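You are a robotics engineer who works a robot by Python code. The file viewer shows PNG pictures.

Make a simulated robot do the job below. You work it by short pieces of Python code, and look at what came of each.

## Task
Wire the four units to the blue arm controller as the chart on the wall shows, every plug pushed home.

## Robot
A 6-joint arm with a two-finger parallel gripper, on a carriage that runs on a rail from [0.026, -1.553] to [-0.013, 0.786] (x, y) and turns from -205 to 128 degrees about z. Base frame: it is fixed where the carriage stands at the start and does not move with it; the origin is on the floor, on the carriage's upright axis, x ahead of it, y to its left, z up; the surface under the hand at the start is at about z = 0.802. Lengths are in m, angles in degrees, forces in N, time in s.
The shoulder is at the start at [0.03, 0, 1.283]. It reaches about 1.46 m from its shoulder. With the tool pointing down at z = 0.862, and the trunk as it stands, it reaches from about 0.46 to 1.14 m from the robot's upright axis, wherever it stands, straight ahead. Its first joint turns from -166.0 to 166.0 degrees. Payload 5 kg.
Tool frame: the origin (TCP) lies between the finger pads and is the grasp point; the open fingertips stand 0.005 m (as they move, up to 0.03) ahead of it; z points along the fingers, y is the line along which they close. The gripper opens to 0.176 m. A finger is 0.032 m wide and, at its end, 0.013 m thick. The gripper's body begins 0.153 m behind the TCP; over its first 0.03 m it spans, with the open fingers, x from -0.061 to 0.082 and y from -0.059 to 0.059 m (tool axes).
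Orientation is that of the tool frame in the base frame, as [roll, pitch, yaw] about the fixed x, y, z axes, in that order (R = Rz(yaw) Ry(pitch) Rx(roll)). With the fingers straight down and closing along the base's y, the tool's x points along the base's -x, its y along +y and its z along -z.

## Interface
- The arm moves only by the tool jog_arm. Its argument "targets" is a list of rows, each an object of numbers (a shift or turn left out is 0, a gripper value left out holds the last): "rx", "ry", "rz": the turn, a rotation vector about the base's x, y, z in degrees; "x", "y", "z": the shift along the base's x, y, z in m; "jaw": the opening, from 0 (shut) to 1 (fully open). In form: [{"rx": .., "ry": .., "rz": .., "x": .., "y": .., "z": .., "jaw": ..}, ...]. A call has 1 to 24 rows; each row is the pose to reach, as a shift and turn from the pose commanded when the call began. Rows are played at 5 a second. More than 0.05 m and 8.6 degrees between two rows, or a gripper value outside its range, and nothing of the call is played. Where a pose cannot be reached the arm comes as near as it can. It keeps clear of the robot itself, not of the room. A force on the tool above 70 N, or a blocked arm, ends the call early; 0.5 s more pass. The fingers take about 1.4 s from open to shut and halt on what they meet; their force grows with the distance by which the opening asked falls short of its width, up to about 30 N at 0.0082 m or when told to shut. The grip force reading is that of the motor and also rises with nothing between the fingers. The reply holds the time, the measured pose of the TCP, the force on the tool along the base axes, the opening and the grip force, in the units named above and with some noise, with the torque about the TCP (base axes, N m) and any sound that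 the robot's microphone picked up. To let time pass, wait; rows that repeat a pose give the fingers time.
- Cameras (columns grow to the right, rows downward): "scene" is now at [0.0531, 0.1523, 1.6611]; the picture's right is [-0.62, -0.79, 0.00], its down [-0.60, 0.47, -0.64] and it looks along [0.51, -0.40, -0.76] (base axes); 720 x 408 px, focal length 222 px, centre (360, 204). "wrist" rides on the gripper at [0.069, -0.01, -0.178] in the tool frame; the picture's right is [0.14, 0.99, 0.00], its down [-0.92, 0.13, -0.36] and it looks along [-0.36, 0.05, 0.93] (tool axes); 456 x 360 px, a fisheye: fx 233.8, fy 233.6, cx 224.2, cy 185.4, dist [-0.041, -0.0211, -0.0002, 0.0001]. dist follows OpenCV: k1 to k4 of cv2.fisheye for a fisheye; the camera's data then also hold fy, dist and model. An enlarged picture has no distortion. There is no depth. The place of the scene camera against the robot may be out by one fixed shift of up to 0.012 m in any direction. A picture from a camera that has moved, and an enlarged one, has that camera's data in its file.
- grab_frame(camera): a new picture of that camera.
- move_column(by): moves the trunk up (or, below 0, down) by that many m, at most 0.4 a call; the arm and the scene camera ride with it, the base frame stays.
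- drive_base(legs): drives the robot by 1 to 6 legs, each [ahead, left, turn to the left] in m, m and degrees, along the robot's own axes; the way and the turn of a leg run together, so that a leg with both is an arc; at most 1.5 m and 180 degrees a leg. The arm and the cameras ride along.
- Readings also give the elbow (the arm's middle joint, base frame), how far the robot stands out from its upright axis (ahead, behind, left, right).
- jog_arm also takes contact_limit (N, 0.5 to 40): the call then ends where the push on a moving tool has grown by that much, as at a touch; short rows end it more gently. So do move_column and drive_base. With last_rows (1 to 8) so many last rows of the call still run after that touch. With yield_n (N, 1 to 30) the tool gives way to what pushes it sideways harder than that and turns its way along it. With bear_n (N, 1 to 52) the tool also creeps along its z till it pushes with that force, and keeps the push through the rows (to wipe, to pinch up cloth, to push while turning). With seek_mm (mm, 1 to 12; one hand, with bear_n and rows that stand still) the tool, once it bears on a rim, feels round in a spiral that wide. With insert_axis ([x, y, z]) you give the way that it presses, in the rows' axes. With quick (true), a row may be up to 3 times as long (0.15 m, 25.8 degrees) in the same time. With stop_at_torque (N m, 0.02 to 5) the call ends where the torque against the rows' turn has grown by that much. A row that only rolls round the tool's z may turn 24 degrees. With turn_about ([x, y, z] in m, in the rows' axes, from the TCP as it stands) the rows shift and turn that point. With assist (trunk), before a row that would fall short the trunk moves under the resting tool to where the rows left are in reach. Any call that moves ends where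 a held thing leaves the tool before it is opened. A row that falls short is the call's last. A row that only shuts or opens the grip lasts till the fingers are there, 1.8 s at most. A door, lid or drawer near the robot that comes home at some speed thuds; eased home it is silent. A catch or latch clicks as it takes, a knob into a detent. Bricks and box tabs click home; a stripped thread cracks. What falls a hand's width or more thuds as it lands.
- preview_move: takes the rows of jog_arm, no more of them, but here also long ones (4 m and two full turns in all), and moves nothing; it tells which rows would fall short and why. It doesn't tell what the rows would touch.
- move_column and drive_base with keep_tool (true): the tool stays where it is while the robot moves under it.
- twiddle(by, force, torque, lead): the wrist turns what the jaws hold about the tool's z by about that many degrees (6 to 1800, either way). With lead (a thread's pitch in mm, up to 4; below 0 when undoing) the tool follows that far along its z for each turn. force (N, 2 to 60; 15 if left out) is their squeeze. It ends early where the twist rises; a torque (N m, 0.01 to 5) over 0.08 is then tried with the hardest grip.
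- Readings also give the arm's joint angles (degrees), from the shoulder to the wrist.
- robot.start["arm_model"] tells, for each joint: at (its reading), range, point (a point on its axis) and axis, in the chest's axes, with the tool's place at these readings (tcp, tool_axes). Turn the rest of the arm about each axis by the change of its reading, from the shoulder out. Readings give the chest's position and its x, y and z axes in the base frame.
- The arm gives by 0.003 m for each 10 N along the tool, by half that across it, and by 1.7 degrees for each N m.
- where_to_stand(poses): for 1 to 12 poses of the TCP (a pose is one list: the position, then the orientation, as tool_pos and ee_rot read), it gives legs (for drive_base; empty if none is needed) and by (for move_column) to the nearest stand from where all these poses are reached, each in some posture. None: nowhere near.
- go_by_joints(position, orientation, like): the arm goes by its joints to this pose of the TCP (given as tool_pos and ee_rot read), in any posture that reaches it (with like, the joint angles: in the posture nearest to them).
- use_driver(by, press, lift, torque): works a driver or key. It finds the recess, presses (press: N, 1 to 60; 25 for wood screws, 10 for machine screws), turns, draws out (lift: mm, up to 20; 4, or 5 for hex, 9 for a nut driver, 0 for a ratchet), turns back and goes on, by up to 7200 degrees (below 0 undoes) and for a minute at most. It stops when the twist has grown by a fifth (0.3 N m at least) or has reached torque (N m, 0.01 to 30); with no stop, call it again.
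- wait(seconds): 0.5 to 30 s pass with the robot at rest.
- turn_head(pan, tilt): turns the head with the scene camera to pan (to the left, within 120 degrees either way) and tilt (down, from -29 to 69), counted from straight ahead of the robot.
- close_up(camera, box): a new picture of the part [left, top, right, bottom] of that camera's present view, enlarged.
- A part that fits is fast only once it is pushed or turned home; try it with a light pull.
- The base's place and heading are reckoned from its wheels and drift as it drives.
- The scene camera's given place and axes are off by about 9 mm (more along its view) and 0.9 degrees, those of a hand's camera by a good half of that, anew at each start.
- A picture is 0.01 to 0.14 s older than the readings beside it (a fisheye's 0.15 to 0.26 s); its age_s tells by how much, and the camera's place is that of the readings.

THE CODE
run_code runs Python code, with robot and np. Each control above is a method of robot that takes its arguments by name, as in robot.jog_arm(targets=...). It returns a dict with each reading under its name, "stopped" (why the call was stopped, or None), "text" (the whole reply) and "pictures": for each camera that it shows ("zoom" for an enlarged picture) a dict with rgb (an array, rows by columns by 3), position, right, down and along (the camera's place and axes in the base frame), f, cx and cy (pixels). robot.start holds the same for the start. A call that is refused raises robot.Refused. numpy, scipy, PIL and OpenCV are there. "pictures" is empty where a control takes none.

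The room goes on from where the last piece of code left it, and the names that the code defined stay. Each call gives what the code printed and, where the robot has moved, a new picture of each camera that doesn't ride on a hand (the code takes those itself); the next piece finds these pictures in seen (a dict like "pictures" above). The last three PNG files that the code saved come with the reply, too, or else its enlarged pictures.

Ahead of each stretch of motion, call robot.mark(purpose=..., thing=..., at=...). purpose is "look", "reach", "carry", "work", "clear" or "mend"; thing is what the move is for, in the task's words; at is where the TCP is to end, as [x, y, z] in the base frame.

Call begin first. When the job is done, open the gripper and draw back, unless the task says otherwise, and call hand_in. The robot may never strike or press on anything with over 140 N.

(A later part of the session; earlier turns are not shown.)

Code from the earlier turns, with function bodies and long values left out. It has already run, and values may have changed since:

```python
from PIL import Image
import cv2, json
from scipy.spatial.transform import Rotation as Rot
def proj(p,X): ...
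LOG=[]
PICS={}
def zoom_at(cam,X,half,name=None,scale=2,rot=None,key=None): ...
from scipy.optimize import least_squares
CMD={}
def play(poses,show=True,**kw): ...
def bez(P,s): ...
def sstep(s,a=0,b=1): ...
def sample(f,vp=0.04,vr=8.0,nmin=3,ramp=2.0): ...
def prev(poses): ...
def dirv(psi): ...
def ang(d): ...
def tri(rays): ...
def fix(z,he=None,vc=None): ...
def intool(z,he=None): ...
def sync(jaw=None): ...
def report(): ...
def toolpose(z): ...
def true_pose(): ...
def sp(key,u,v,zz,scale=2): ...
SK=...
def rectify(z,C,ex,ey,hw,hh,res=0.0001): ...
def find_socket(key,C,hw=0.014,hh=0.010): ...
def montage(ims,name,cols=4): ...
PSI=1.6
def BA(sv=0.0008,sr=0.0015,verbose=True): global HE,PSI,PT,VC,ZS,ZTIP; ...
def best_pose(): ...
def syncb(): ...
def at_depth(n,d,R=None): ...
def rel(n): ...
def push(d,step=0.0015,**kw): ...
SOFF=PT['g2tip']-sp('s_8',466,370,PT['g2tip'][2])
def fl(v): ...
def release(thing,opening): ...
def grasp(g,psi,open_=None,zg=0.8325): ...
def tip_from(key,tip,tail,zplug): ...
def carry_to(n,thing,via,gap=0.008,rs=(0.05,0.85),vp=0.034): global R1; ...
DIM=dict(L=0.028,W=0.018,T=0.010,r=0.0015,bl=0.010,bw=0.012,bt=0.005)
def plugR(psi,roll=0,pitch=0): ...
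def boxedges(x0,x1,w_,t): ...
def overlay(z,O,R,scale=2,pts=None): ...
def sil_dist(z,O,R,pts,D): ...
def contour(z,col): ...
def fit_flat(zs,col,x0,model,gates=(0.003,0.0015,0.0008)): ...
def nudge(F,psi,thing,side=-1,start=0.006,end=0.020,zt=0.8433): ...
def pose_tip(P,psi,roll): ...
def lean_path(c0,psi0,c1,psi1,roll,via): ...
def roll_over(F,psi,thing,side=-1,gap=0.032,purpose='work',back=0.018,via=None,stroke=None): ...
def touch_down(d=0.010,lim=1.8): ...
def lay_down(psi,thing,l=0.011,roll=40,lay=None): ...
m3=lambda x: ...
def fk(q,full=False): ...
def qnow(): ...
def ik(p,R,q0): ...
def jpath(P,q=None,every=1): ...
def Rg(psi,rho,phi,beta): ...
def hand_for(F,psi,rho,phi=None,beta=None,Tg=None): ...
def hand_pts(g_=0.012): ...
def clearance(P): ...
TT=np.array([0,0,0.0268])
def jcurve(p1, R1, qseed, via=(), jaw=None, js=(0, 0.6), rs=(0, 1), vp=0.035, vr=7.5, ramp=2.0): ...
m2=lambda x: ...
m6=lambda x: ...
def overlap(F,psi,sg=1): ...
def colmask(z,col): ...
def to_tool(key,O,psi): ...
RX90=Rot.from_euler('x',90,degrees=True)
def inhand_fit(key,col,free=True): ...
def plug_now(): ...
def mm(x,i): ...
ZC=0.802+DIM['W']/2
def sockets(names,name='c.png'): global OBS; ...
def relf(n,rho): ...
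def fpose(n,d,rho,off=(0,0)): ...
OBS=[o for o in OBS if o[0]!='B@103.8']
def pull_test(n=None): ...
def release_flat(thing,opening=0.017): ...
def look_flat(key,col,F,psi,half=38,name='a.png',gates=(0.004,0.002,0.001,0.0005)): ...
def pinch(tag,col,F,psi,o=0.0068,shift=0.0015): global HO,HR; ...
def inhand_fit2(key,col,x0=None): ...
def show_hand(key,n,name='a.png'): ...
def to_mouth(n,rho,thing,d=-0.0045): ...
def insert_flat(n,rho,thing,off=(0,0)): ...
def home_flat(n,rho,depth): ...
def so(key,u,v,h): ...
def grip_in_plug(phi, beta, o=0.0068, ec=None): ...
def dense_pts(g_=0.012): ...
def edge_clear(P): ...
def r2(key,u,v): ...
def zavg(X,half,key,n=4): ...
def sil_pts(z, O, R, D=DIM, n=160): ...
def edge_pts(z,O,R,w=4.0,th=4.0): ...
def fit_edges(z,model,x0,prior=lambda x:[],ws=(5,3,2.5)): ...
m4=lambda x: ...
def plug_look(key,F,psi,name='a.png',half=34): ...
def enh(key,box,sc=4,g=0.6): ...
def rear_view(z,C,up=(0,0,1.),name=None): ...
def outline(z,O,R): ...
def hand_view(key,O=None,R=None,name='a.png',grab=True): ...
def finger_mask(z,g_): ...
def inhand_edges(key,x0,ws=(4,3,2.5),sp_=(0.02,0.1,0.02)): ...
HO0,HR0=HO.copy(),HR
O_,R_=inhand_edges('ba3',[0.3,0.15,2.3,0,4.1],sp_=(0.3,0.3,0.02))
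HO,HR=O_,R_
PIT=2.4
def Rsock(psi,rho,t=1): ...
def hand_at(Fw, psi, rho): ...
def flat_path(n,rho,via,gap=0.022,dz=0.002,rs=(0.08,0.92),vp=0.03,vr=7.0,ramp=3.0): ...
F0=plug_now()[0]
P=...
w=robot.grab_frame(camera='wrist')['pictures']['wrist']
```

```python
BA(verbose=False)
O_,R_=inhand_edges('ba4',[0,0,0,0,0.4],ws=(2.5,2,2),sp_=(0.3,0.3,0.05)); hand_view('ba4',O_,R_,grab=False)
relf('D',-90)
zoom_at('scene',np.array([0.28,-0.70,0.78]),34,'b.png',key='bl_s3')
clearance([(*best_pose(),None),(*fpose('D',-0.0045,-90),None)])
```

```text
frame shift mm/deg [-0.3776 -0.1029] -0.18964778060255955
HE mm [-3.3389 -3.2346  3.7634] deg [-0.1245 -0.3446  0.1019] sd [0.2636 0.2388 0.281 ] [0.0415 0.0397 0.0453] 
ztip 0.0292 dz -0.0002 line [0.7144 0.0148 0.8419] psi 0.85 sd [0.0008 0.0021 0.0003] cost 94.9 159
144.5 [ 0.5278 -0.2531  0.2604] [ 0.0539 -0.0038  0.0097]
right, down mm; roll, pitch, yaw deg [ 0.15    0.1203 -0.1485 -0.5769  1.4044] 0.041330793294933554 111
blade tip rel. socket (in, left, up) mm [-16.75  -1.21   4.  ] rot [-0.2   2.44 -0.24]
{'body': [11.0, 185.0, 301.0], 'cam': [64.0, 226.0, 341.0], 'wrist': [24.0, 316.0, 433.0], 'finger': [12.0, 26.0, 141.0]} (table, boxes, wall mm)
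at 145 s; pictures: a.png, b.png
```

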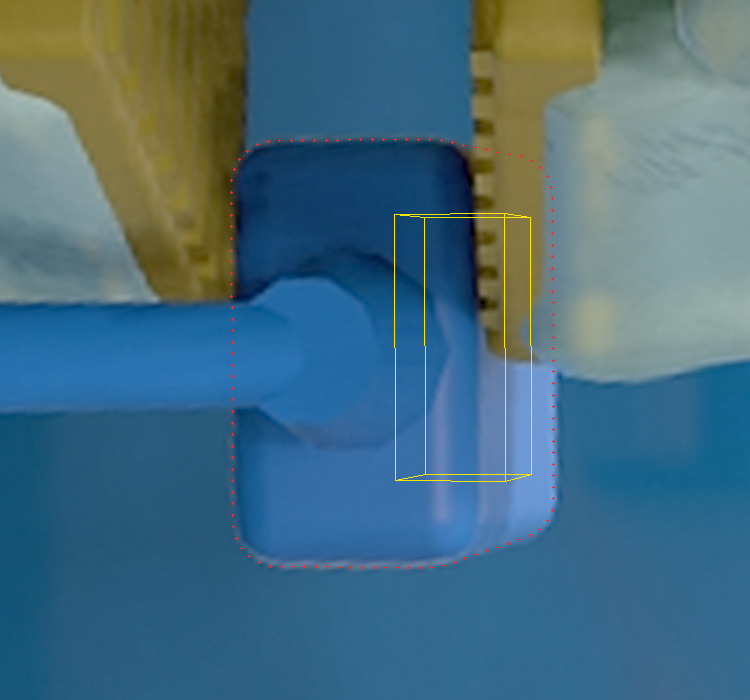

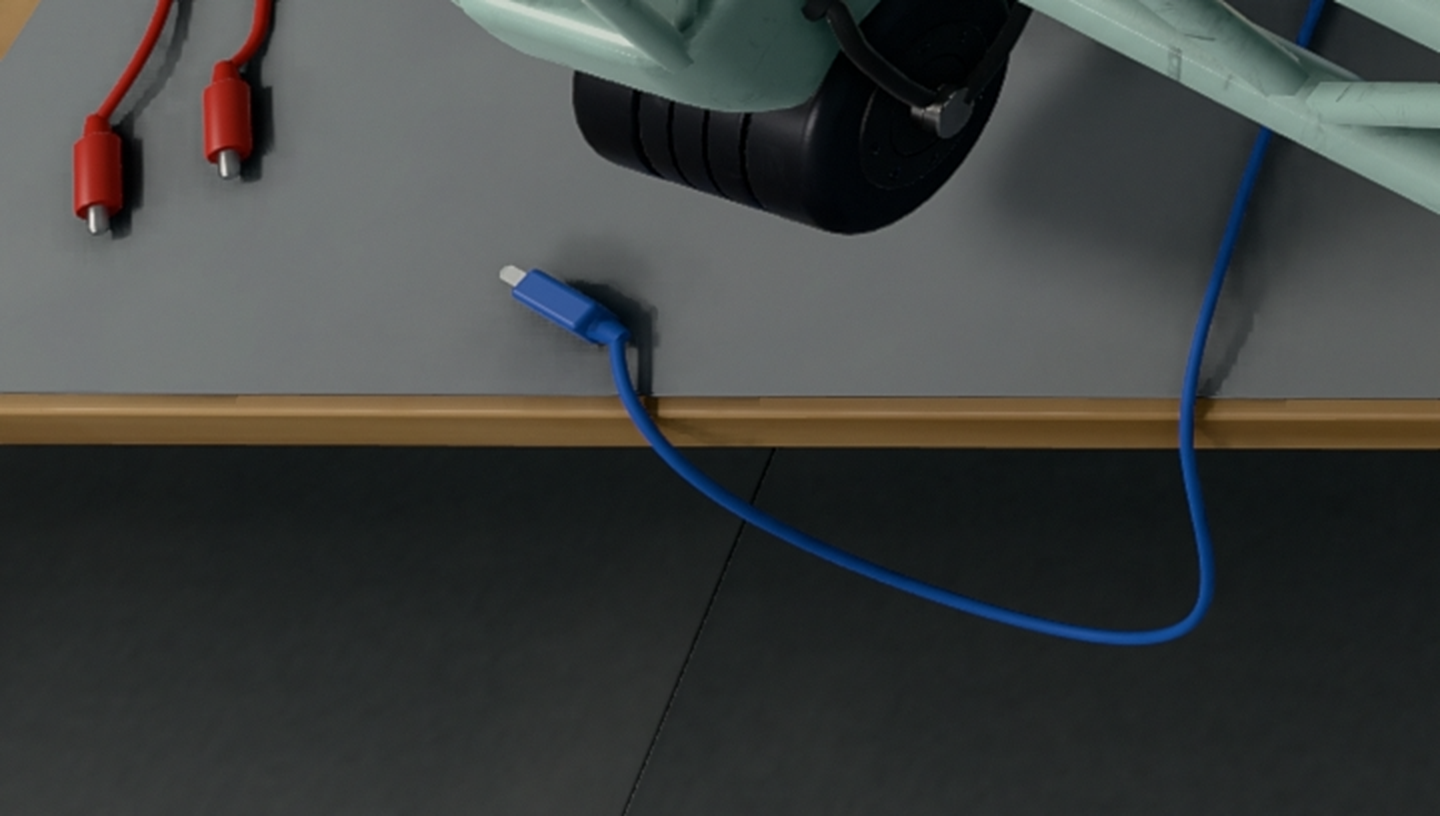

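```python
def adj(x):
    global HO,HR
    z=intool(PICS['ba4']); C=HO+HR.apply([-0.026,0,0]); v=C-z['position']; v/=np.linalg.norm(v); ex=np.cross(v,HR.apply([0,0,1.])); ex/=np.linalg.norm(ex); ey=np.cross(v,ex)
    HR=HR*Rot.from_rotvec(x[2:5],degrees=True); HO=C+1e-3*(x[0]*ex+x[1]*ey)+HR.apply([0.026,0,0])
adj([0.05,0.11,-0.1,-0.45,0.6])
print(HO*1e3); relf('D',-90); clearance([(*fpose('D',-0.0045,-90),None)])
r=to_mouth('D',-90,'blue lead plug to port D')
sockets(['A','F','POW']); BA(verbose=False); relf('D',-90)
zv=hand_view('ba5')
w=robot.grab_frame(camera='wrist')['pictures']['wrist']
Image.fromarray(w['rgb'].astype(np.uint8)).resize((912,720),Image.LANCZOS).rotate(180).save('b.png')
zoom_at('scene',SK['D']+[-0.01,0,0],34,'c.png',key='d_s1')
```

```text
[ 9.6299 -3.1012 49.7051]
blade tip rel. socket (in, left, up) mm [-16.76  -1.05   3.69] rot [-0.29  3.04  0.21]
{'body': [9.0, 185.0, 302.0], 'cam': [62.0, 227.0, 341.0], 'wrist': [21.0, 316.0, 433.0], 'finger': [12.0, 26.0, 141.0]} (table, boxes, wall mm)
{'stopped': None, 't': 145.8, 'tool_pos': [0.656, -0.8424, 0.8474], 'ee_rot': [-99.1, -2.0, -103.4], 'contact_force': [-0.8, 0.0, -0.6], 'ft_torque': [0.0, 0.04, 0.01], 'opening': 0.0104, 'finger_force': 10.1}
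['joint angles: [-27.7, 78.7, 0.0, 97.0, 81.0, -80.2, -96.3]', "joints allow a turn about the tool's z of: [260.0, -70.0]"] err [0.0008 0.0003 0.0007] [-0.2664  0.1748  0.1371]
A@145.8 [6.5 6.3] [ 0.005  -0.3387 -0.0919]
F@145.8 [4.4 4.3] [ 0.0067 -0.455  -0.0463]
POW@145.8 rejected None
frame shift mm/deg [-0.428  -0.2374] -0.19244863044437724
HE mm [-3.3477 -3.2314  3.7573] deg [-0.1234 -0.3444  0.1045] sd [0.2624 0.2357 0.277 ] [0.0414 0.0395 0.0426] 
ztip 0.0292 dz -0.0002 line [0.7144 0.0147 0.8419] psi 0.84 sd [0.0006 0.0021 0.0003] cost 95.1 163
145.8 [0.0768 0.2522 0.039 ] [ 0.0099 -0.0004  0.0032]
blade tip rel. socket (in, left, up) mm [-3.45  0.01  0.38] rot [-0.25  2.6   0.18]
at 146 s; pictures: scene, a.png, b.png, c.png
```

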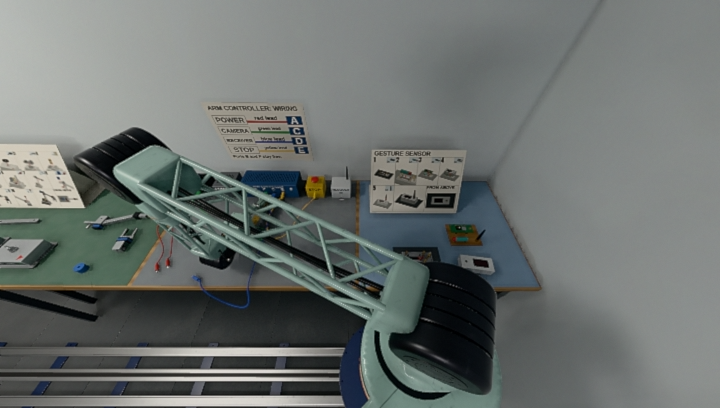

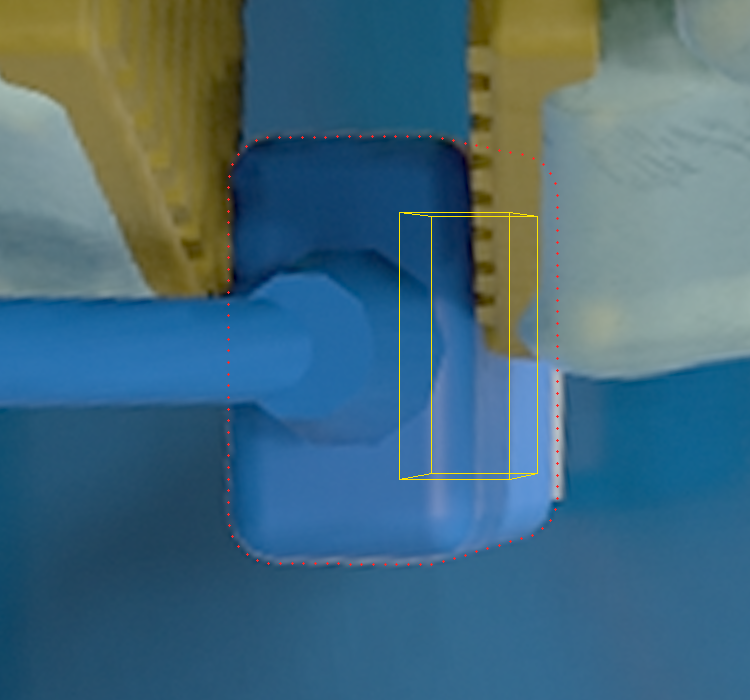

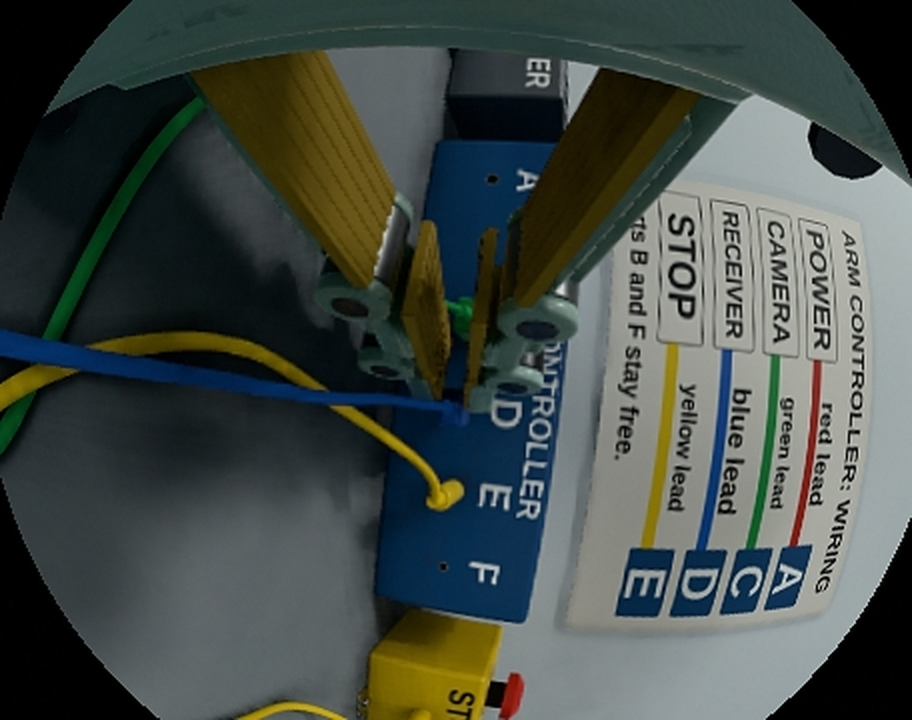

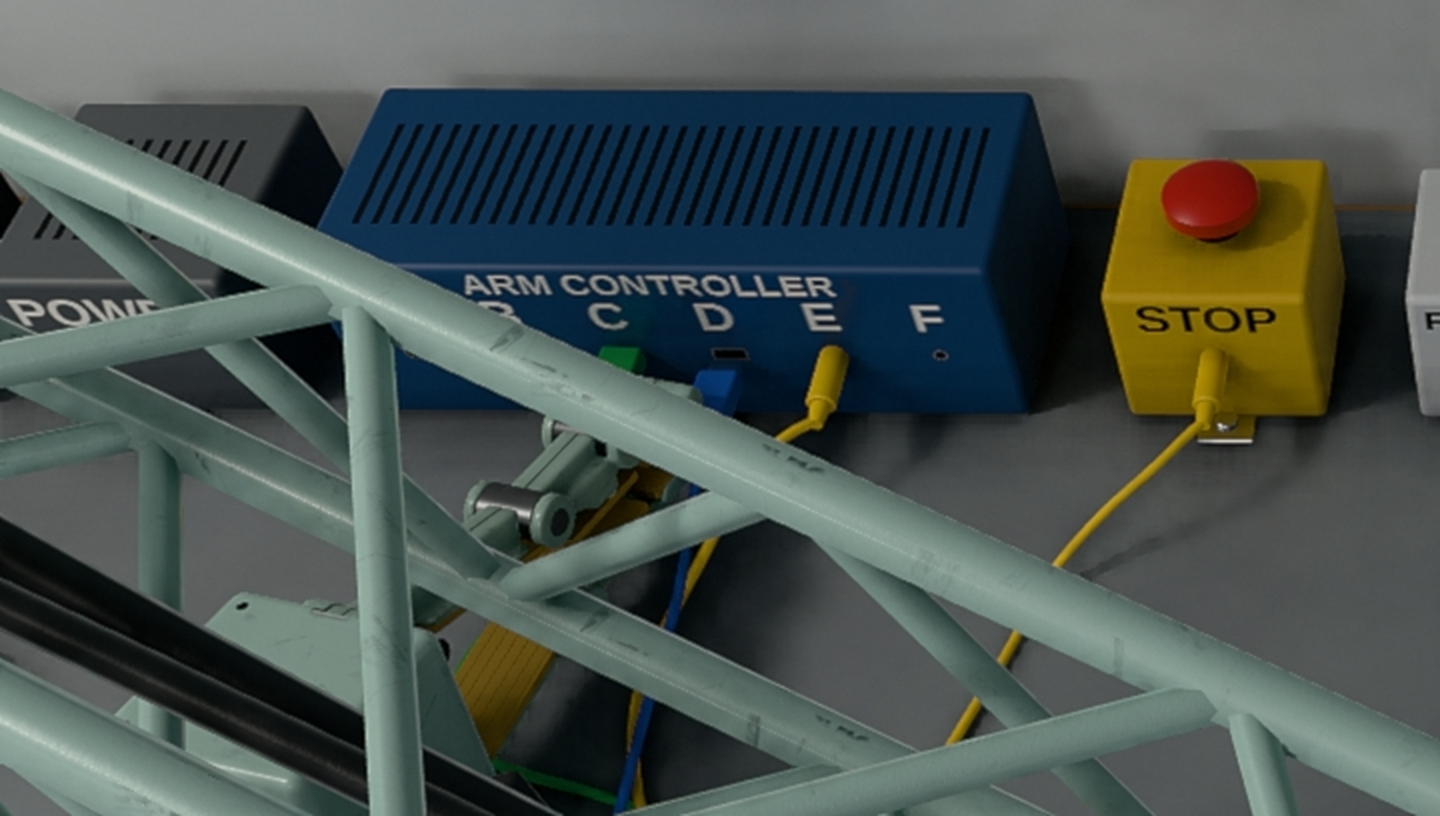

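```python
adj([0,0,0,0,0.45]); PIT=2.8
def insert_flat(n,rho,thing,off=(0,0)):
    syncb(); robot.mark(purpose='work',thing=thing,at=fl(fpose(n,0.009,rho)[0]))
    P=[(*fpose(n,d,rho,off),None) for d in (-0.002,-0.0005,0.001,0.0025,0.0042,0.006)]
    r=play(P,contact_limit=8); o=relf(n,rho); return r,o
r,o=insert_flat('D',-90,'blue lead plug into port D')
sockets(['A','F']); BA(verbose=False); o=relf('D',-90)
zv=hand_view('ba6')
zoom_at('scene',SK['D']+[-0.01,0,0],34,'c.png',key='d_s2')
```

```text
{'stopped': None, 't': 147.4, 'tool_pos': [0.6635, -0.8416, 0.8476], 'ee_rot': [-98.6, -1.4, -103.5], 'contact_force': [-4.4, 0.6, 1.4], 'ft_torque': [-0.04, -0.05, -0.08], 'opening': 0.0104, 'finger_force': 10.2}
['joint angles: [-27.2, 79.0, 0.0, 96.4, 80.5, -80.5, -96.1]', "joints allow a turn about the tool's z of: [260.0, -70.0]"] err [-0.0022  0.001   0.0007] [ 0.1995 -0.4012  0.0557]
blade tip rel. socket (in, left, up) mm [4.03 0.48 0.24] rot [0.19 2.51 0.05]
A@147.4 [6.5 6.3] [-0.0031  0.2132  0.5167]
F@147.4 [4.4 4.2] [-0.0163  1.1102  0.6493]
frame shift mm/deg [-0.161 -0.051] -0.17208734071717754
HE mm [-3.3397 -3.2248  3.7419] deg [-0.1245 -0.344   0.1053] sd [0.2616 0.2332 0.2743] [0.0413 0.0393 0.0406] 
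ztip 0.0292 dz -0.0001 line [0.7146 0.015  0.8419] psi 0.86 sd [0.0006 0.002  0.0003] cost 97.1 167
147.4 [-0.6812 -0.5345 -0.3588] [ 0.0245  0.0047 -0.0129]
blade tip rel. socket (in, left, up) mm [ 3.07 -0.23 -0.16] rot [0.21 2.51 0.02]
at 147 s; pictures: scene, a.png, c.png
```

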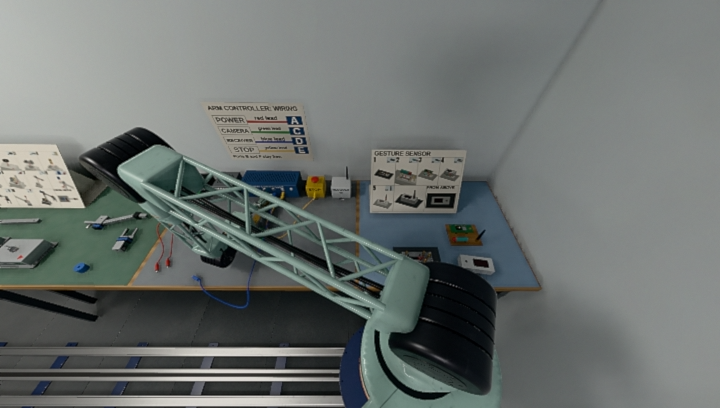

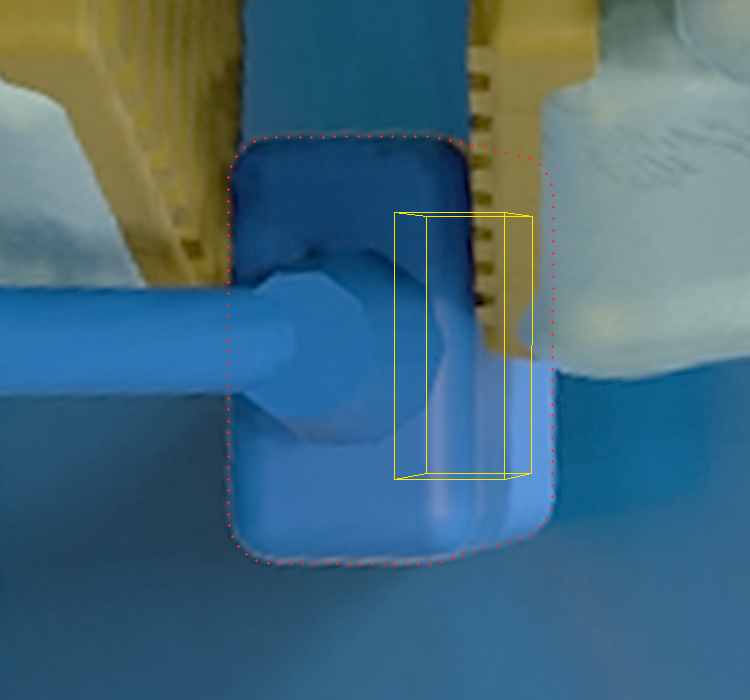

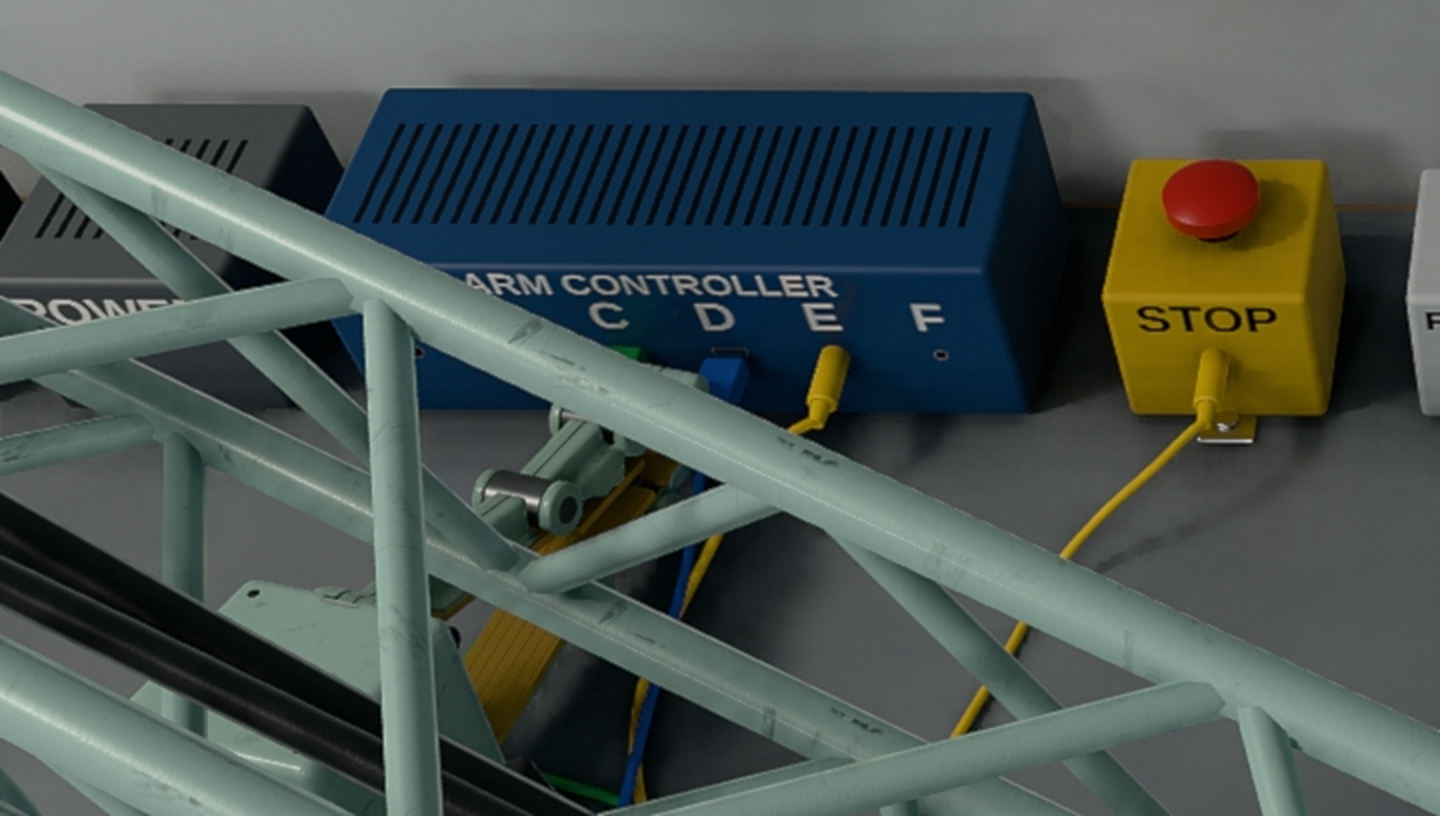

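```python
for s_,c_,kw in LOG:
    if 100<s_['t']<129 or s_['t']>144: print(s_['t'],s_['tool_pos'],np.round(c_['p'],4),s_['contact_force'],s_['ft_torque'],s_['opening'],s_['finger_force'],kw,s_['stopped'])
```

```text
102.3 [0.6456, -0.7927, 0.8501] [ 0.6446 -0.7926  0.8495] [-0.4, 0.6, -0.4] [-0.01, -0.02, -0.01] 0.0104 16.0 {} None
103.8 [0.6633, -0.7908, 0.8445] [ 0.6629 -0.7919  0.8453] [0.1, 0.5, 0.1] [-0.03, -0.01, 0.03] 0.0104 16.6 {'contact_limit': 5} None
105.9 [0.6681, -0.7918, 0.8466] [ 0.6732 -0.7913  0.8452] [2.9, 1.1, 1.3] [-0.05, -0.09, 0.16] 0.0104 16.4 {'contact_limit': 6} stopped in row 8: the force on the tool changed by as much as was asked; the commanded pose now lies on the row's line, as far along as the tool got
106.4 [0.668, -0.7919, 0.8462] [ 0.6693 -0.7917  0.8463] [-0.8, 0.5, 2.7] [-0.05, -0.13, 0.07] 0.0104 29.6 {} None
107.9 [0.6748, -0.7912, 0.8455] [ 0.6813 -0.7914  0.8463] [-14.8, 0.4, -0.7] [0.0, 0.03, -0.39] 0.0104 29.6 {'contact_limit': 25} None
108.8 [0.6743, -0.7927, 0.8471] [ 0.6734 -0.7916  0.8463] [5.2, 1.4, 1.1] [-0.05, -0.09, 0.22] 0.0104 29.9 {} None
110.7 [0.6589, -0.7734, 0.8482] [ 0.659  -0.7735  0.8478] [0.0, 0.0, -1.0] [0.01, 0.02, -0.01] 0.0169 0.1 {} None
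115.1 [0.3937, -0.6365, 0.8472] [ 0.3938 -0.6351  0.8475] [1.1, -0.5, -0.7] [-0.01, -0.01, 0.04] 0.0231 0.1 {} None
116.4 [0.3955, -0.6271, 0.8391] [ 0.3977 -0.6283  0.8385] [0.0, -0.2, -0.7] [0.0, -0.01, 0.02] 0.019 0.0 {'contact_limit': 5} None
116.9 [0.3956, -0.6272, 0.8392] [ 0.3977 -0.6283  0.8385] [0.2, 0.5, -0.4] [0.01, -0.02, -0.01] 0.0108 11.1 {} None
121.8 [0.647, -0.5132, 0.8498] [ 0.6488 -0.5152  0.8481] [0.0, -0.6, 0.0] [0.01, 0.06, -0.03] 0.0108 10.5 {} None
123.0 [0.6609, -0.5171, 0.8475] [ 0.6602 -0.5155  0.8465] [0.3, 0.1, 0.3] [-0.02, 0.01, 0.01] 0.0108 10.3 {'contact_limit': 5} None
124.1 [0.6661, -0.5169, 0.8472] [ 0.6682 -0.5156  0.8467] [-2.7, 0.0, 0.5] [0.04, 0.0, 0.12] 0.0104 10.6 {'contact_limit': 8} None
126.0 [0.6752, -0.5182, 0.8479] [ 0.6789 -0.5154  0.8467] [-11.8, -0.4, -0.3] [0.08, 0.02, 0.37] 0.0104 28.4 {'contact_limit': 25} None
126.8 [0.6748, -0.5177, 0.8477] [ 0.6723 -0.5155  0.8467] [2.1, 1.0, 2.4] [0.11, -0.14, -0.07] 0.0104 28.4 {} None
128.4 [0.6565, -0.5349, 0.8485] [ 0.6585 -0.5339  0.8484] [-0.6, -0.6, 0.1] [0.02, 0.0, 0.01] 0.0171 0.1 {} None
144.5 [0.6422, -0.8439, 0.8509] [ 0.6425 -0.8435  0.8526] [0.7, 0.3, 0.4] [0.0, 0.02, 0.01] 0.0104 10.4 {} None
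145.8 [0.656, -0.8424, 0.8474] [ 0.6552 -0.8427  0.8467] [-0.8, 0.0, -0.6] [0.0, 0.04, 0.01] 0.0104 10.1 {'contact_limit': 5} None
147.4 [0.6635, -0.8416, 0.8476] [ 0.6657 -0.8426  0.8469] [-4.4, 0.6, 1.4] [-0.04, -0.05, -0.08] 0.0104 10.2 {'contact_limit': 8} None
at 147 s; pictures: none, as the robot has not moved
```

```python
r=home_flat('D',-90,0.0055)
sockets(['A','F']); BA(verbose=False); o=relf('D',-90)
zv=hand_view('ba7')
zoom_at('scene',SK['D']+[-0.01,0,0],34,'c.png',key='d_s3')
```

```text
{'stopped': None, 't': 149.0, 'tool_pos': [0.6691, -0.841, 0.8484], 'ee_rot': [-98.6, -1.4, -104.0], 'contact_force': [-12.6, 1.3, 1.6], 'ft_torque': [-0.01, -0.07, -0.12], 'opening': 0.0099, 'finger_force': 29.4}
['joint angles: [-26.8, 79.1, 0.0, 95.5, 80.8, -80.5, -96.9]', "joints allow a turn about the tool's z of: [270.0, -70.0]", 'heard: snap'] err [-0.0053  0.0015  0.0015] [ 0.1978 -0.4021 -0.4443]
blade tip rel. socket (in, left, up) mm [9.46 0.97 1.48] rot [ 0.19  2.41 -0.36]
A@149.0 [6.5 6.3] [-0.0074  0.4907  0.2002]
F@149.0 [4.4 4.2] [-0.005   0.3305  0.1924]
frame shift mm/deg [-0.1942  0.019 ] -0.1710693418096706
HE mm [-3.3348 -3.2169  3.7412] deg [-0.1245 -0.3437  0.1047] sd [0.261  0.2312 0.2722] [0.0413 0.0392 0.0391] 
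ztip 0.0292 dz -0.0001 line [0.7146 0.0151 0.8419] psi 0.86 sd [0.0005 0.002  0.0002] cost 97.3 171
149.0 [ 0.1297 -0.2998 -0.2069] [-0.0029  0.0017 -0.006 ]
blade tip rel. socket (in, left, up) mm [9.63 0.58 1.26] rot [ 0.19  2.41 -0.37]
at 149 s; pictures: scene, a.png, c.png
```

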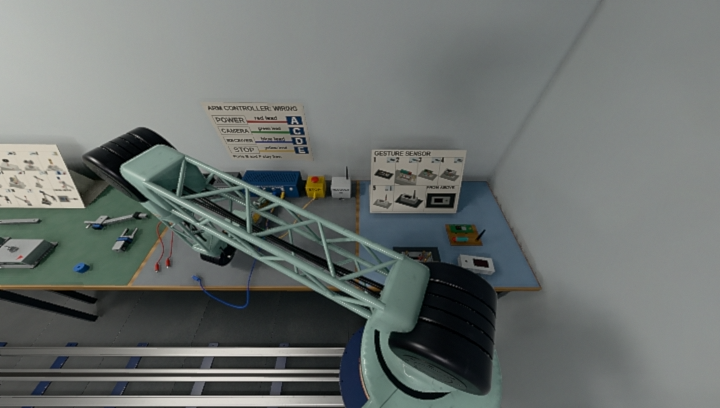

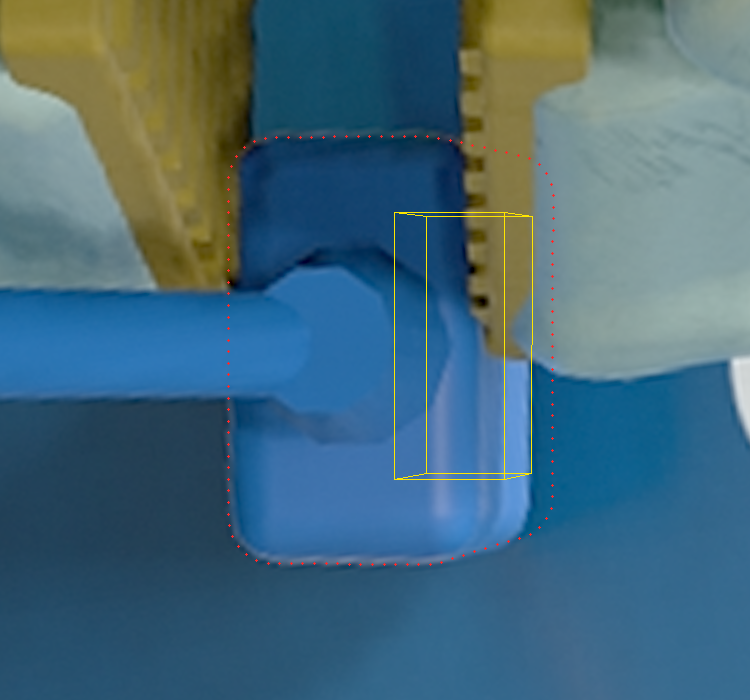

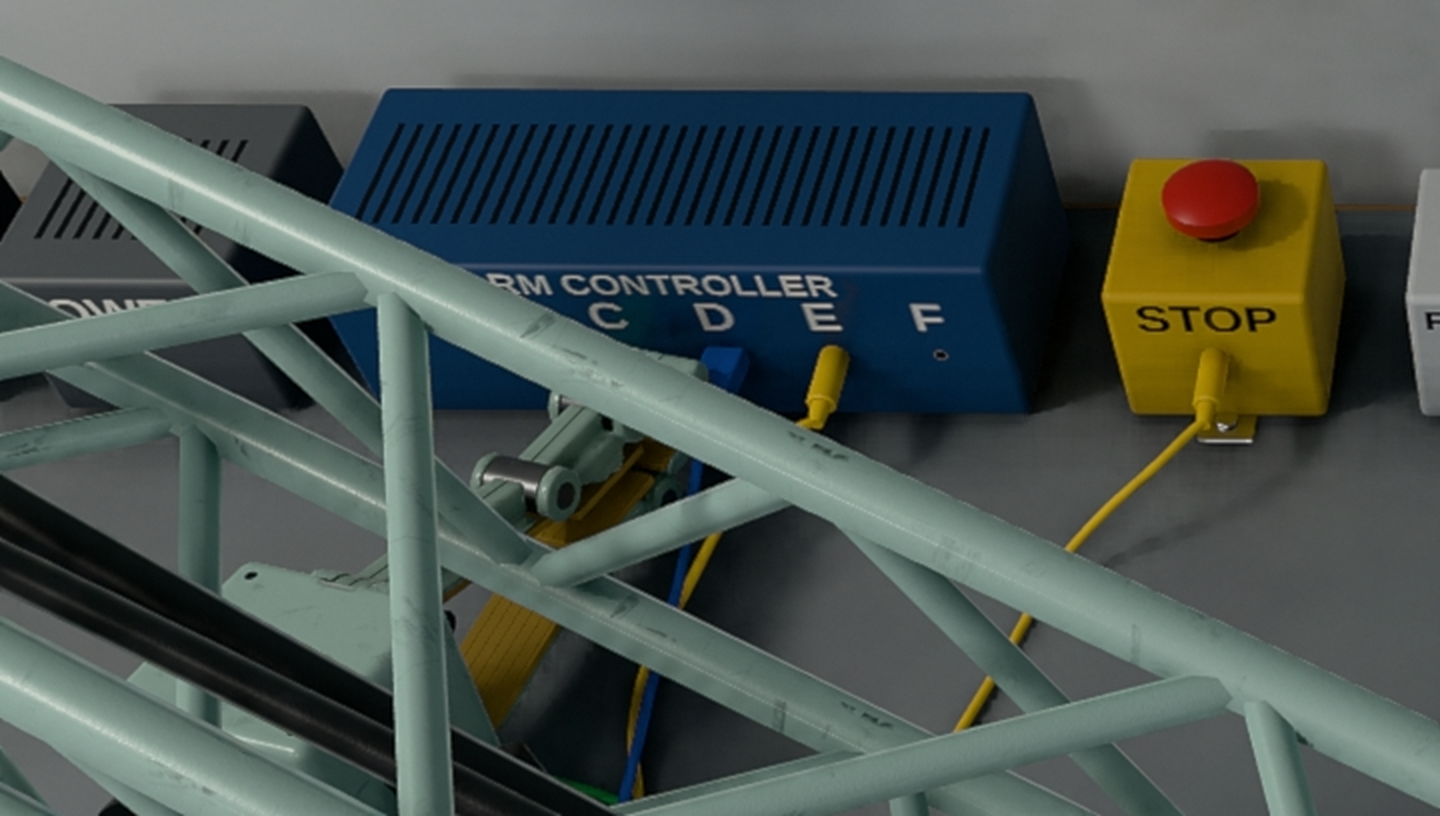

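```python
r=push(-0.0072,step=0.0027)
sockets(['A','F']); BA(verbose=False); o=relf('D',-90)
zv=hand_view('ba8')
zoom_at('scene',SK['D']+[-0.01,0,0],34,'c.png',key='d_s4')
```

```text
{'stopped': None, 't': 149.8, 'tool_pos': [0.6701, -0.841, 0.8491], 'ee_rot': [-98.4, -1.4, -103.2], 'contact_force': [4.6, 3.1, 2.3], 'ft_torque': [-0.04, -0.19, 0.3], 'opening': 0.0099, 'finger_force': 28.7}
['joint angles: [-26.8, 79.1, 0.0, 96.2, 79.8, -80.7, -96.1]', "joints allow a turn about the tool's z of: [260.0, -70.0]"] err [0.0029 0.0016 0.0022] [ 0.1543 -0.5952  0.3611]
A@149.8 [6.5 6.3] [-0.0136  0.9018  0.3472]
F@149.8 [4.5 4.2] [-0.0012  0.0824  0.9057]
frame shift mm/deg [-0.3194  0.0839] -0.15363298549749277
HE mm [-3.3483 -3.1672  3.723 ] deg [-0.121  -0.3386  0.1189] sd [0.2605 0.2294 0.2705] [0.0412 0.039  0.0379] 
ztip 0.0291 dz -0.0001 line [0.7144 0.0152 0.842 ] psi 0.87 sd [0.0005 0.002  0.0002] cost 101.5 175
149.8 [ 0.6716 -0.2844 -0.7232] [ 0.1115  0.0073 -0.0317]
blade tip rel. socket (in, left, up) mm [10.79  0.63  1.18] rot [0.24 2.19 0.33]
at 150 s; pictures: scene, a.png, c.png
```

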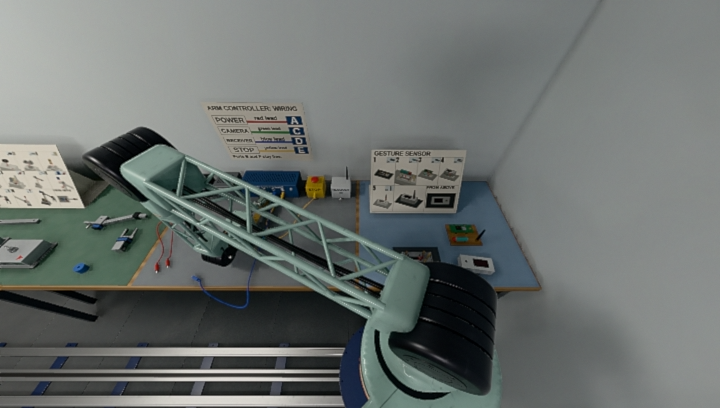

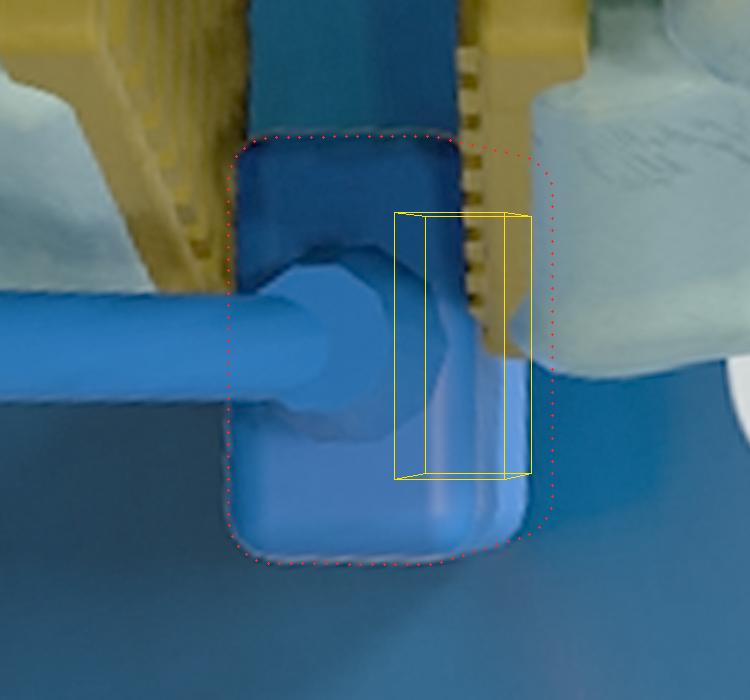

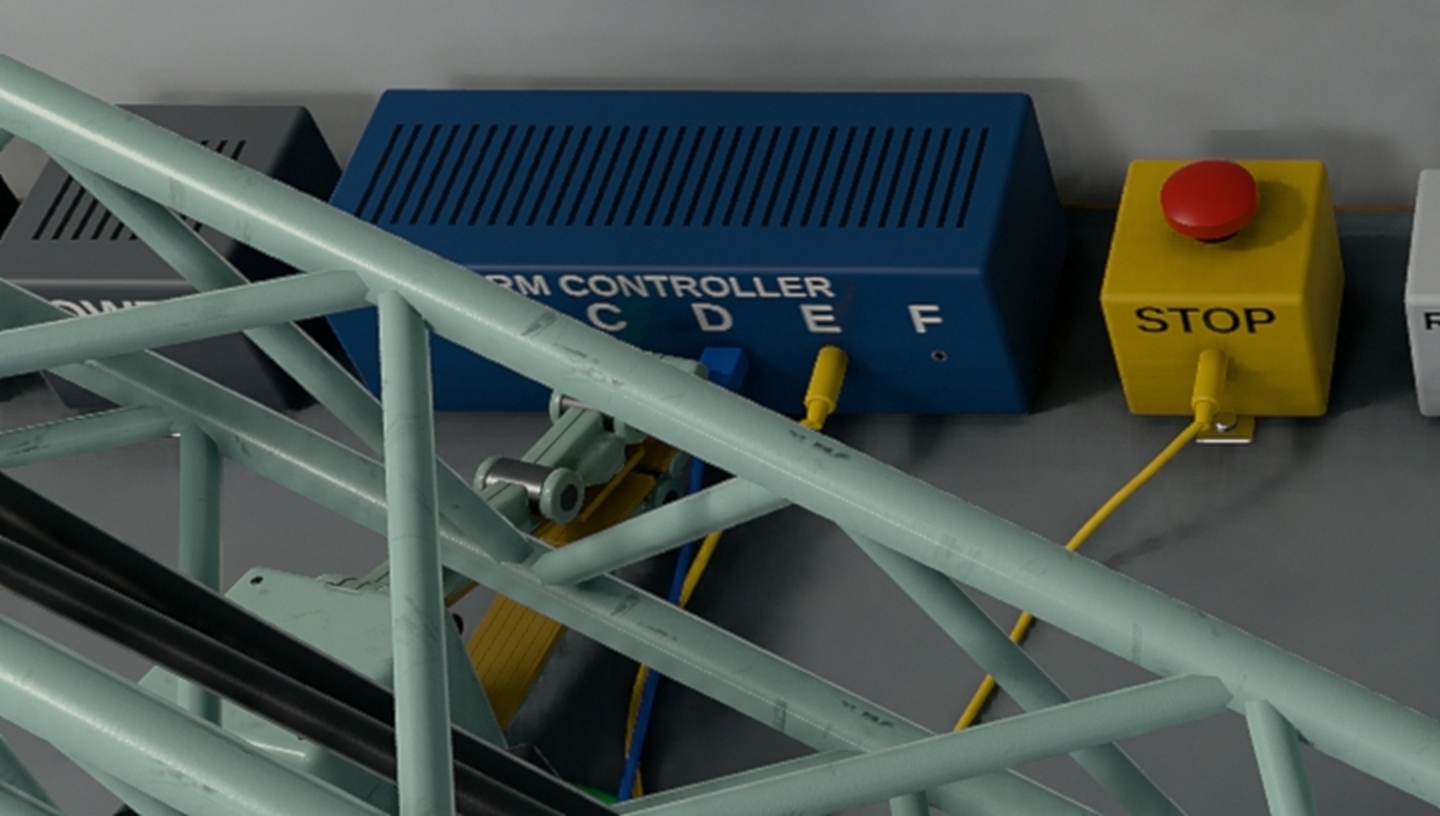

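```python
OBS=[o for o in OBS if PICS[o[0]]['S']['t'] not in (149.0,149.8)]
# plug b as the wrist camera saw it before (with its pitch), and as the scene camera sees it then and now
z=fix(PICS['ba0'])
xb6,Eb,e=fit_edges(z,m6,[0.2889,-0.6470,0.8137,66,90,-8.5],prior=lambda x:[(x[:2]-[0.2889,-0.6470])@dirv(68)[:2]*200,(x[4]-90)*0.1],ws=(8,5,3,2.5)); print(xb6,e)
overlay(z,*m6(xb6)[:2],pts=Eb).save('a.png')
zs=zoom_at('scene',np.array([0.3,-0.64,0.81]),34,None,key='bl_s4'); ims=[]
for k in ('post_bl','bl_s4'):
    z={**PICS[k],'position':PICS[k]['position']+SOFF+[-0.002,0,0]}
    mm=lambda x:(np.r_[x[:2],ZC+0.026*np.sin(np.radians(8))],plugR(x[2],90,-8),DIM)
    x,sel,e=fit_flat([z],'blue',[0.2889,-0.647,66],mm,gates=(0.005,0.003,0.0015)); print(k,x,e)
    u,v=proj(z,mm(x)[0]-0.014*dirv(66)); ims.append(np.array(overlay(z,*mm(x)[:2],scale=6).crop((int(u*6-300),int(v*6-300),int(u*6+300),int(v*6+300)))))
Image.fromarray(np.concatenate(ims,1)).save('b.png')
```

```text
[ 0.2873 -0.6479  0.8142 66.5547 89.7073 -8.942 ] 0.029112990751651996
post_bl [ 0.2875 -0.6464 67.9186] 0.15603284289322936
bl_s4 [ 0.2867 -0.6465 68.8872] 0.1365745346830838
at 150 s; pictures: a.png, b.png
```

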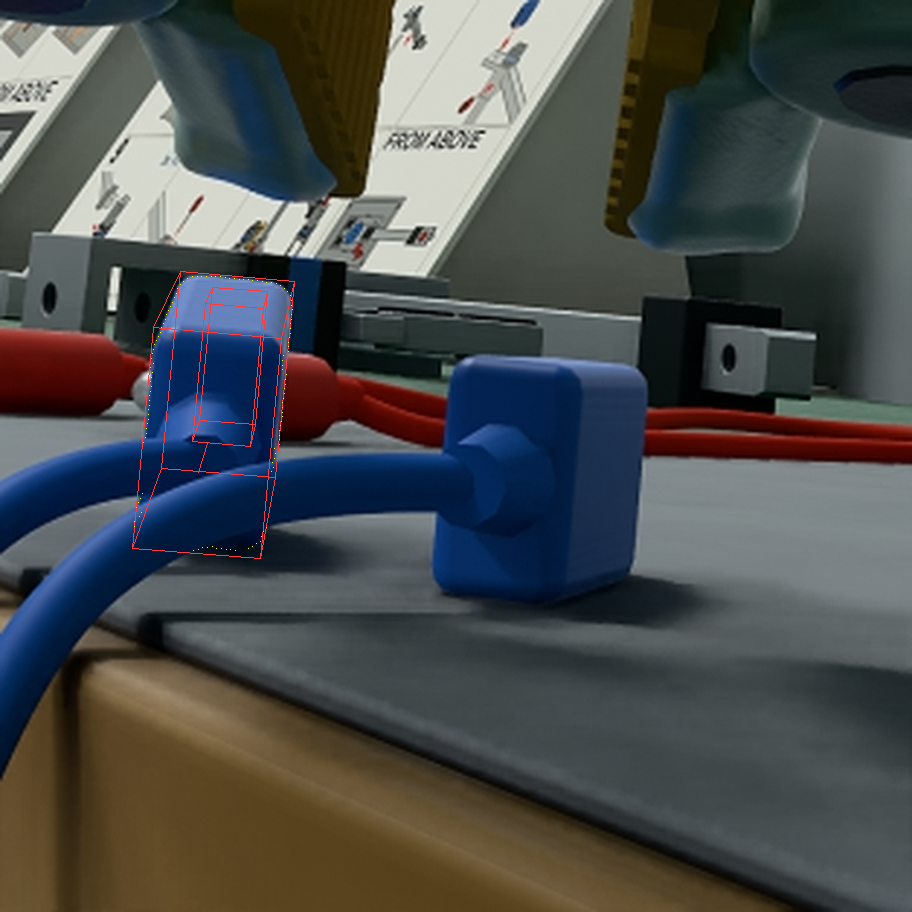

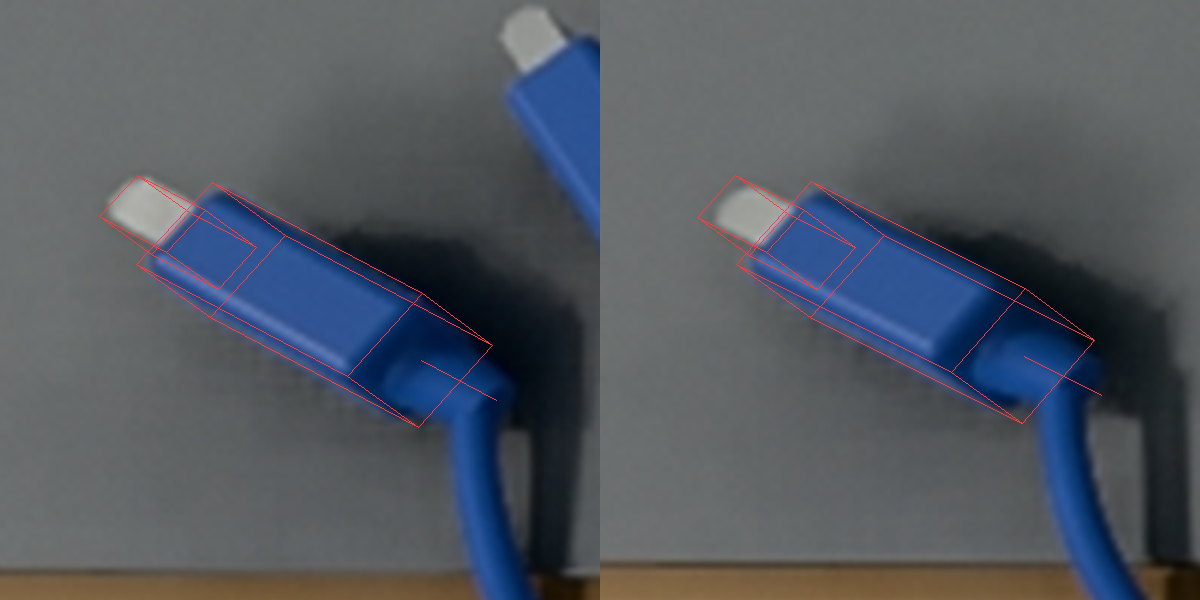

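```python
z={**PICS['bl_s4'],'position':PICS['bl_s4']['position']+SOFF+[-0.002,0,0]}
x,sel,e=fit_flat([z],'blue',[0.2889,-0.647,66],m2,gates=(0.005,0.003,0.0015)); print(x,e)
Fb=np.array([x[0]-0.0002,x[1]-0.0015,ZC]); psb=x[2]-1.3
PHI,BETA=50,14
Tg,g_,e1,e2=grip_in_plug(PHI,BETA,0.0068); print(g_,e1,e2)
pb,Rb=hand_for(Fb,psb,0,Tg=Tg); ph=pb-0.013*Rb.apply([0,0,1])
pr,Rr=hand_for(SK['REC'],PSI,-90,Tg=Tg); clearance([(pr,Rr,None)]); print(pr,ik(pr,Rr,np.array([-11,77,110,93,-79,-82.])).round())
W=pr+Rr.apply(np.concatenate(list(dense_pts().values()))); print('nearest to the STOP plug tail',np.linalg.norm(W-(SK['STOP']-0.038*dirv(PSI)),axis=1).min())
C0=dict(CMD); p=CMD['p'].copy(); R=CMD['R']; a=R.apply([0,0,1.]); a2=a*[1,1,0.4]; q=p+0.001*dirv(PSI)+[0,0.001,0.001]
Prel=[(q,R,0.017/0.176),(q-0.004*a2,R,None),(q-0.012*a2,R,None),(q-0.025*a2,R,None)]
CMD.update(p=Prel[-1][0],jaw=0.017/0.176); t0=CMD['p']+R.apply(TT); t1=ph+Rb.apply(TT)
P=jcurve(ph,Rb,[-29,63,130,-10,-59,8],via=[t0+[-0.06,0.02,0.11],t1+[0.02,-0.05,0.14]],jaw=0.021/0.176,js=(0.3,0.8),rs=(0.08,0.9),ramp=1.5)
jpath(Prel+P); clearance(Prel+P); edge_clear(P); CMD.update(C0); prev(Prel+P); print(np.round([p+R.apply(TT) for p,R,_ in Prel+P],3))
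```

```text
[ 0.2876 -0.6448 68.5926] 0.13907921932151893
0.011348026152837705 [-0.0088 -0.005   0.0208] [-0.0293 -0.005  -0.0037]
{'body': [25.0, 115.0, 226.0], 'cam': [76.0, 195.0, 304.0], 'wrist': [48.0, 210.0, 323.0], 'finger': [15.0, 8.0, 116.0]} (table, boxes, wall mm)
[ 0.6793 -1.1707  0.848 ] [-12.  76. 115.  87. -76. -79.]
nearest to the STOP plug tail 0.06359867954178985
q0 [-29.  79.  97.  82. -80. -96.] q1 [-28.  65. 131. -16. -67.   6.]
[[-27  79  96  80 -80 -97]
 [-27  79  96  81 -80 -97]
 [-28  79  96  81 -80 -97]
 [-29  79  97  82 -80 -96]
 [-29  78  98  82 -80 -96]
 [-31  75 101  82 -80 -96]
 [-33  73 107  78 -80 -91]
 [-34  70 114  71 -79 -85]
 [-35  68 119  65 -78 -78]
 [-35  66 124  58 -77 -71]
 [-35  64 128  51 -76 -64]
 [-34  62 131  45 -75 -57]
 [-34  61 134  38 -74 -51]
 [-33  60 136  32 -73 -44]
 [-32  59 137  26 -73 -37]
 [-30  58 138  19 -72 -31]
 [-29  57 139  13 -71 -24]
 [-28  57 139   6 -70 -17]
 [-27  57 139   0 -69 -11]
 [-26  58 138  -7 -68  -4]
 [-25  59 137 -13 -67   3]
 [-26  61 135 -16 -67   6]
 [-27  64 132 -16 -67   6]
 [-28  65 131 -16 -67   6]]
{'body': [10.0, 172.0, 289.0], 'cam': [63.0, 214.0, 328.0], 'wrist': [22.0, 303.0, 420.0], 'finger': [10.0, 13.0, 128.0]} (table, boxes, wall mm)
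{'body': 21, 'cam': 70, 'wrist': 33, 'finger': 10} mm from the table
24 every row is in reach
[[ 0.694 -0.848  0.844]
 [ 0.69  -0.847  0.844]
 [ 0.682 -0.845  0.844]
 [ 0.67  -0.842  0.845]
 [ 0.664 -0.84   0.855]
 [ 0.641 -0.833  0.879]
 [ 0.613 -0.823  0.897]
 [ 0.586 -0.814  0.909]
 [ 0.562 -0.806  0.917]
 [ 0.539 -0.799  0.922]
 [ 0.519 -0.791  0.926]
 [ 0.499 -0.784  0.929]
 [ 0.479 -0.777  0.93 ]
 [ 0.461 -0.77   0.93 ]
 [ 0.442 -0.763  0.93 ]
 [ 0.423 -0.756  0.928]
 [ 0.404 -0.748  0.926]
 [ 0.385 -0.74   0.922]
 [ 0.364 -0.731  0.916]
 [ 0.342 -0.72   0.906]
 [ 0.316 -0.707  0.89 ]
 [ 0.294 -0.692  0.867]
 [ 0.28  -0.679  0.839]
 [ 0.278 -0.675  0.828]]
at 150 s; pictures: scene
```

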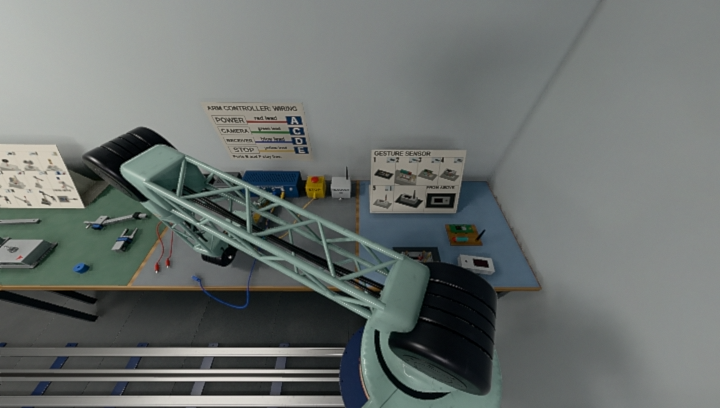

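```python
robot.mark(purpose='clear',thing='blue lead plug in port D',at=fl(Prel[-1][0]))
r=play(Prel); report()
zoom_at('wrist',SK['D']+[-0.03,0.015,0],60,'a.png',key='d_rel')
zoom_at('scene',SK['D']+[-0.01,0,0],34,'c.png',key='d_s5')
```

```text
{'stopped': None, 't': 151.2, 'tool_pos': [0.6435, -0.8375, 0.8513], 'ee_rot': [-98.7, -1.5, -103.6], 'contact_force': [-0.2, 0.3, -0.3], 'ft_torque': [-0.03, 0.0, 0.0], 'opening': 0.0169, 'finger_force': 0.1}
['joint angles: [-28.8, 78.6, 0.0, 96.9, 82.2, -80.7, -96.0]', "joints allow a turn about the tool's z of: [260.0, -70.0]"] err [-0.0007 -0.0018  0.0018] [ 0.1254 -0.2808 -0.0468]
true [ 0.6436 -0.8372  0.8512] psi 76.47 err mm [-0.6278 -1.5452  1.7333] deg [ 0.1771 -0.2935  0.0197]
at 151 s; pictures: scene, a.png, c.png
```

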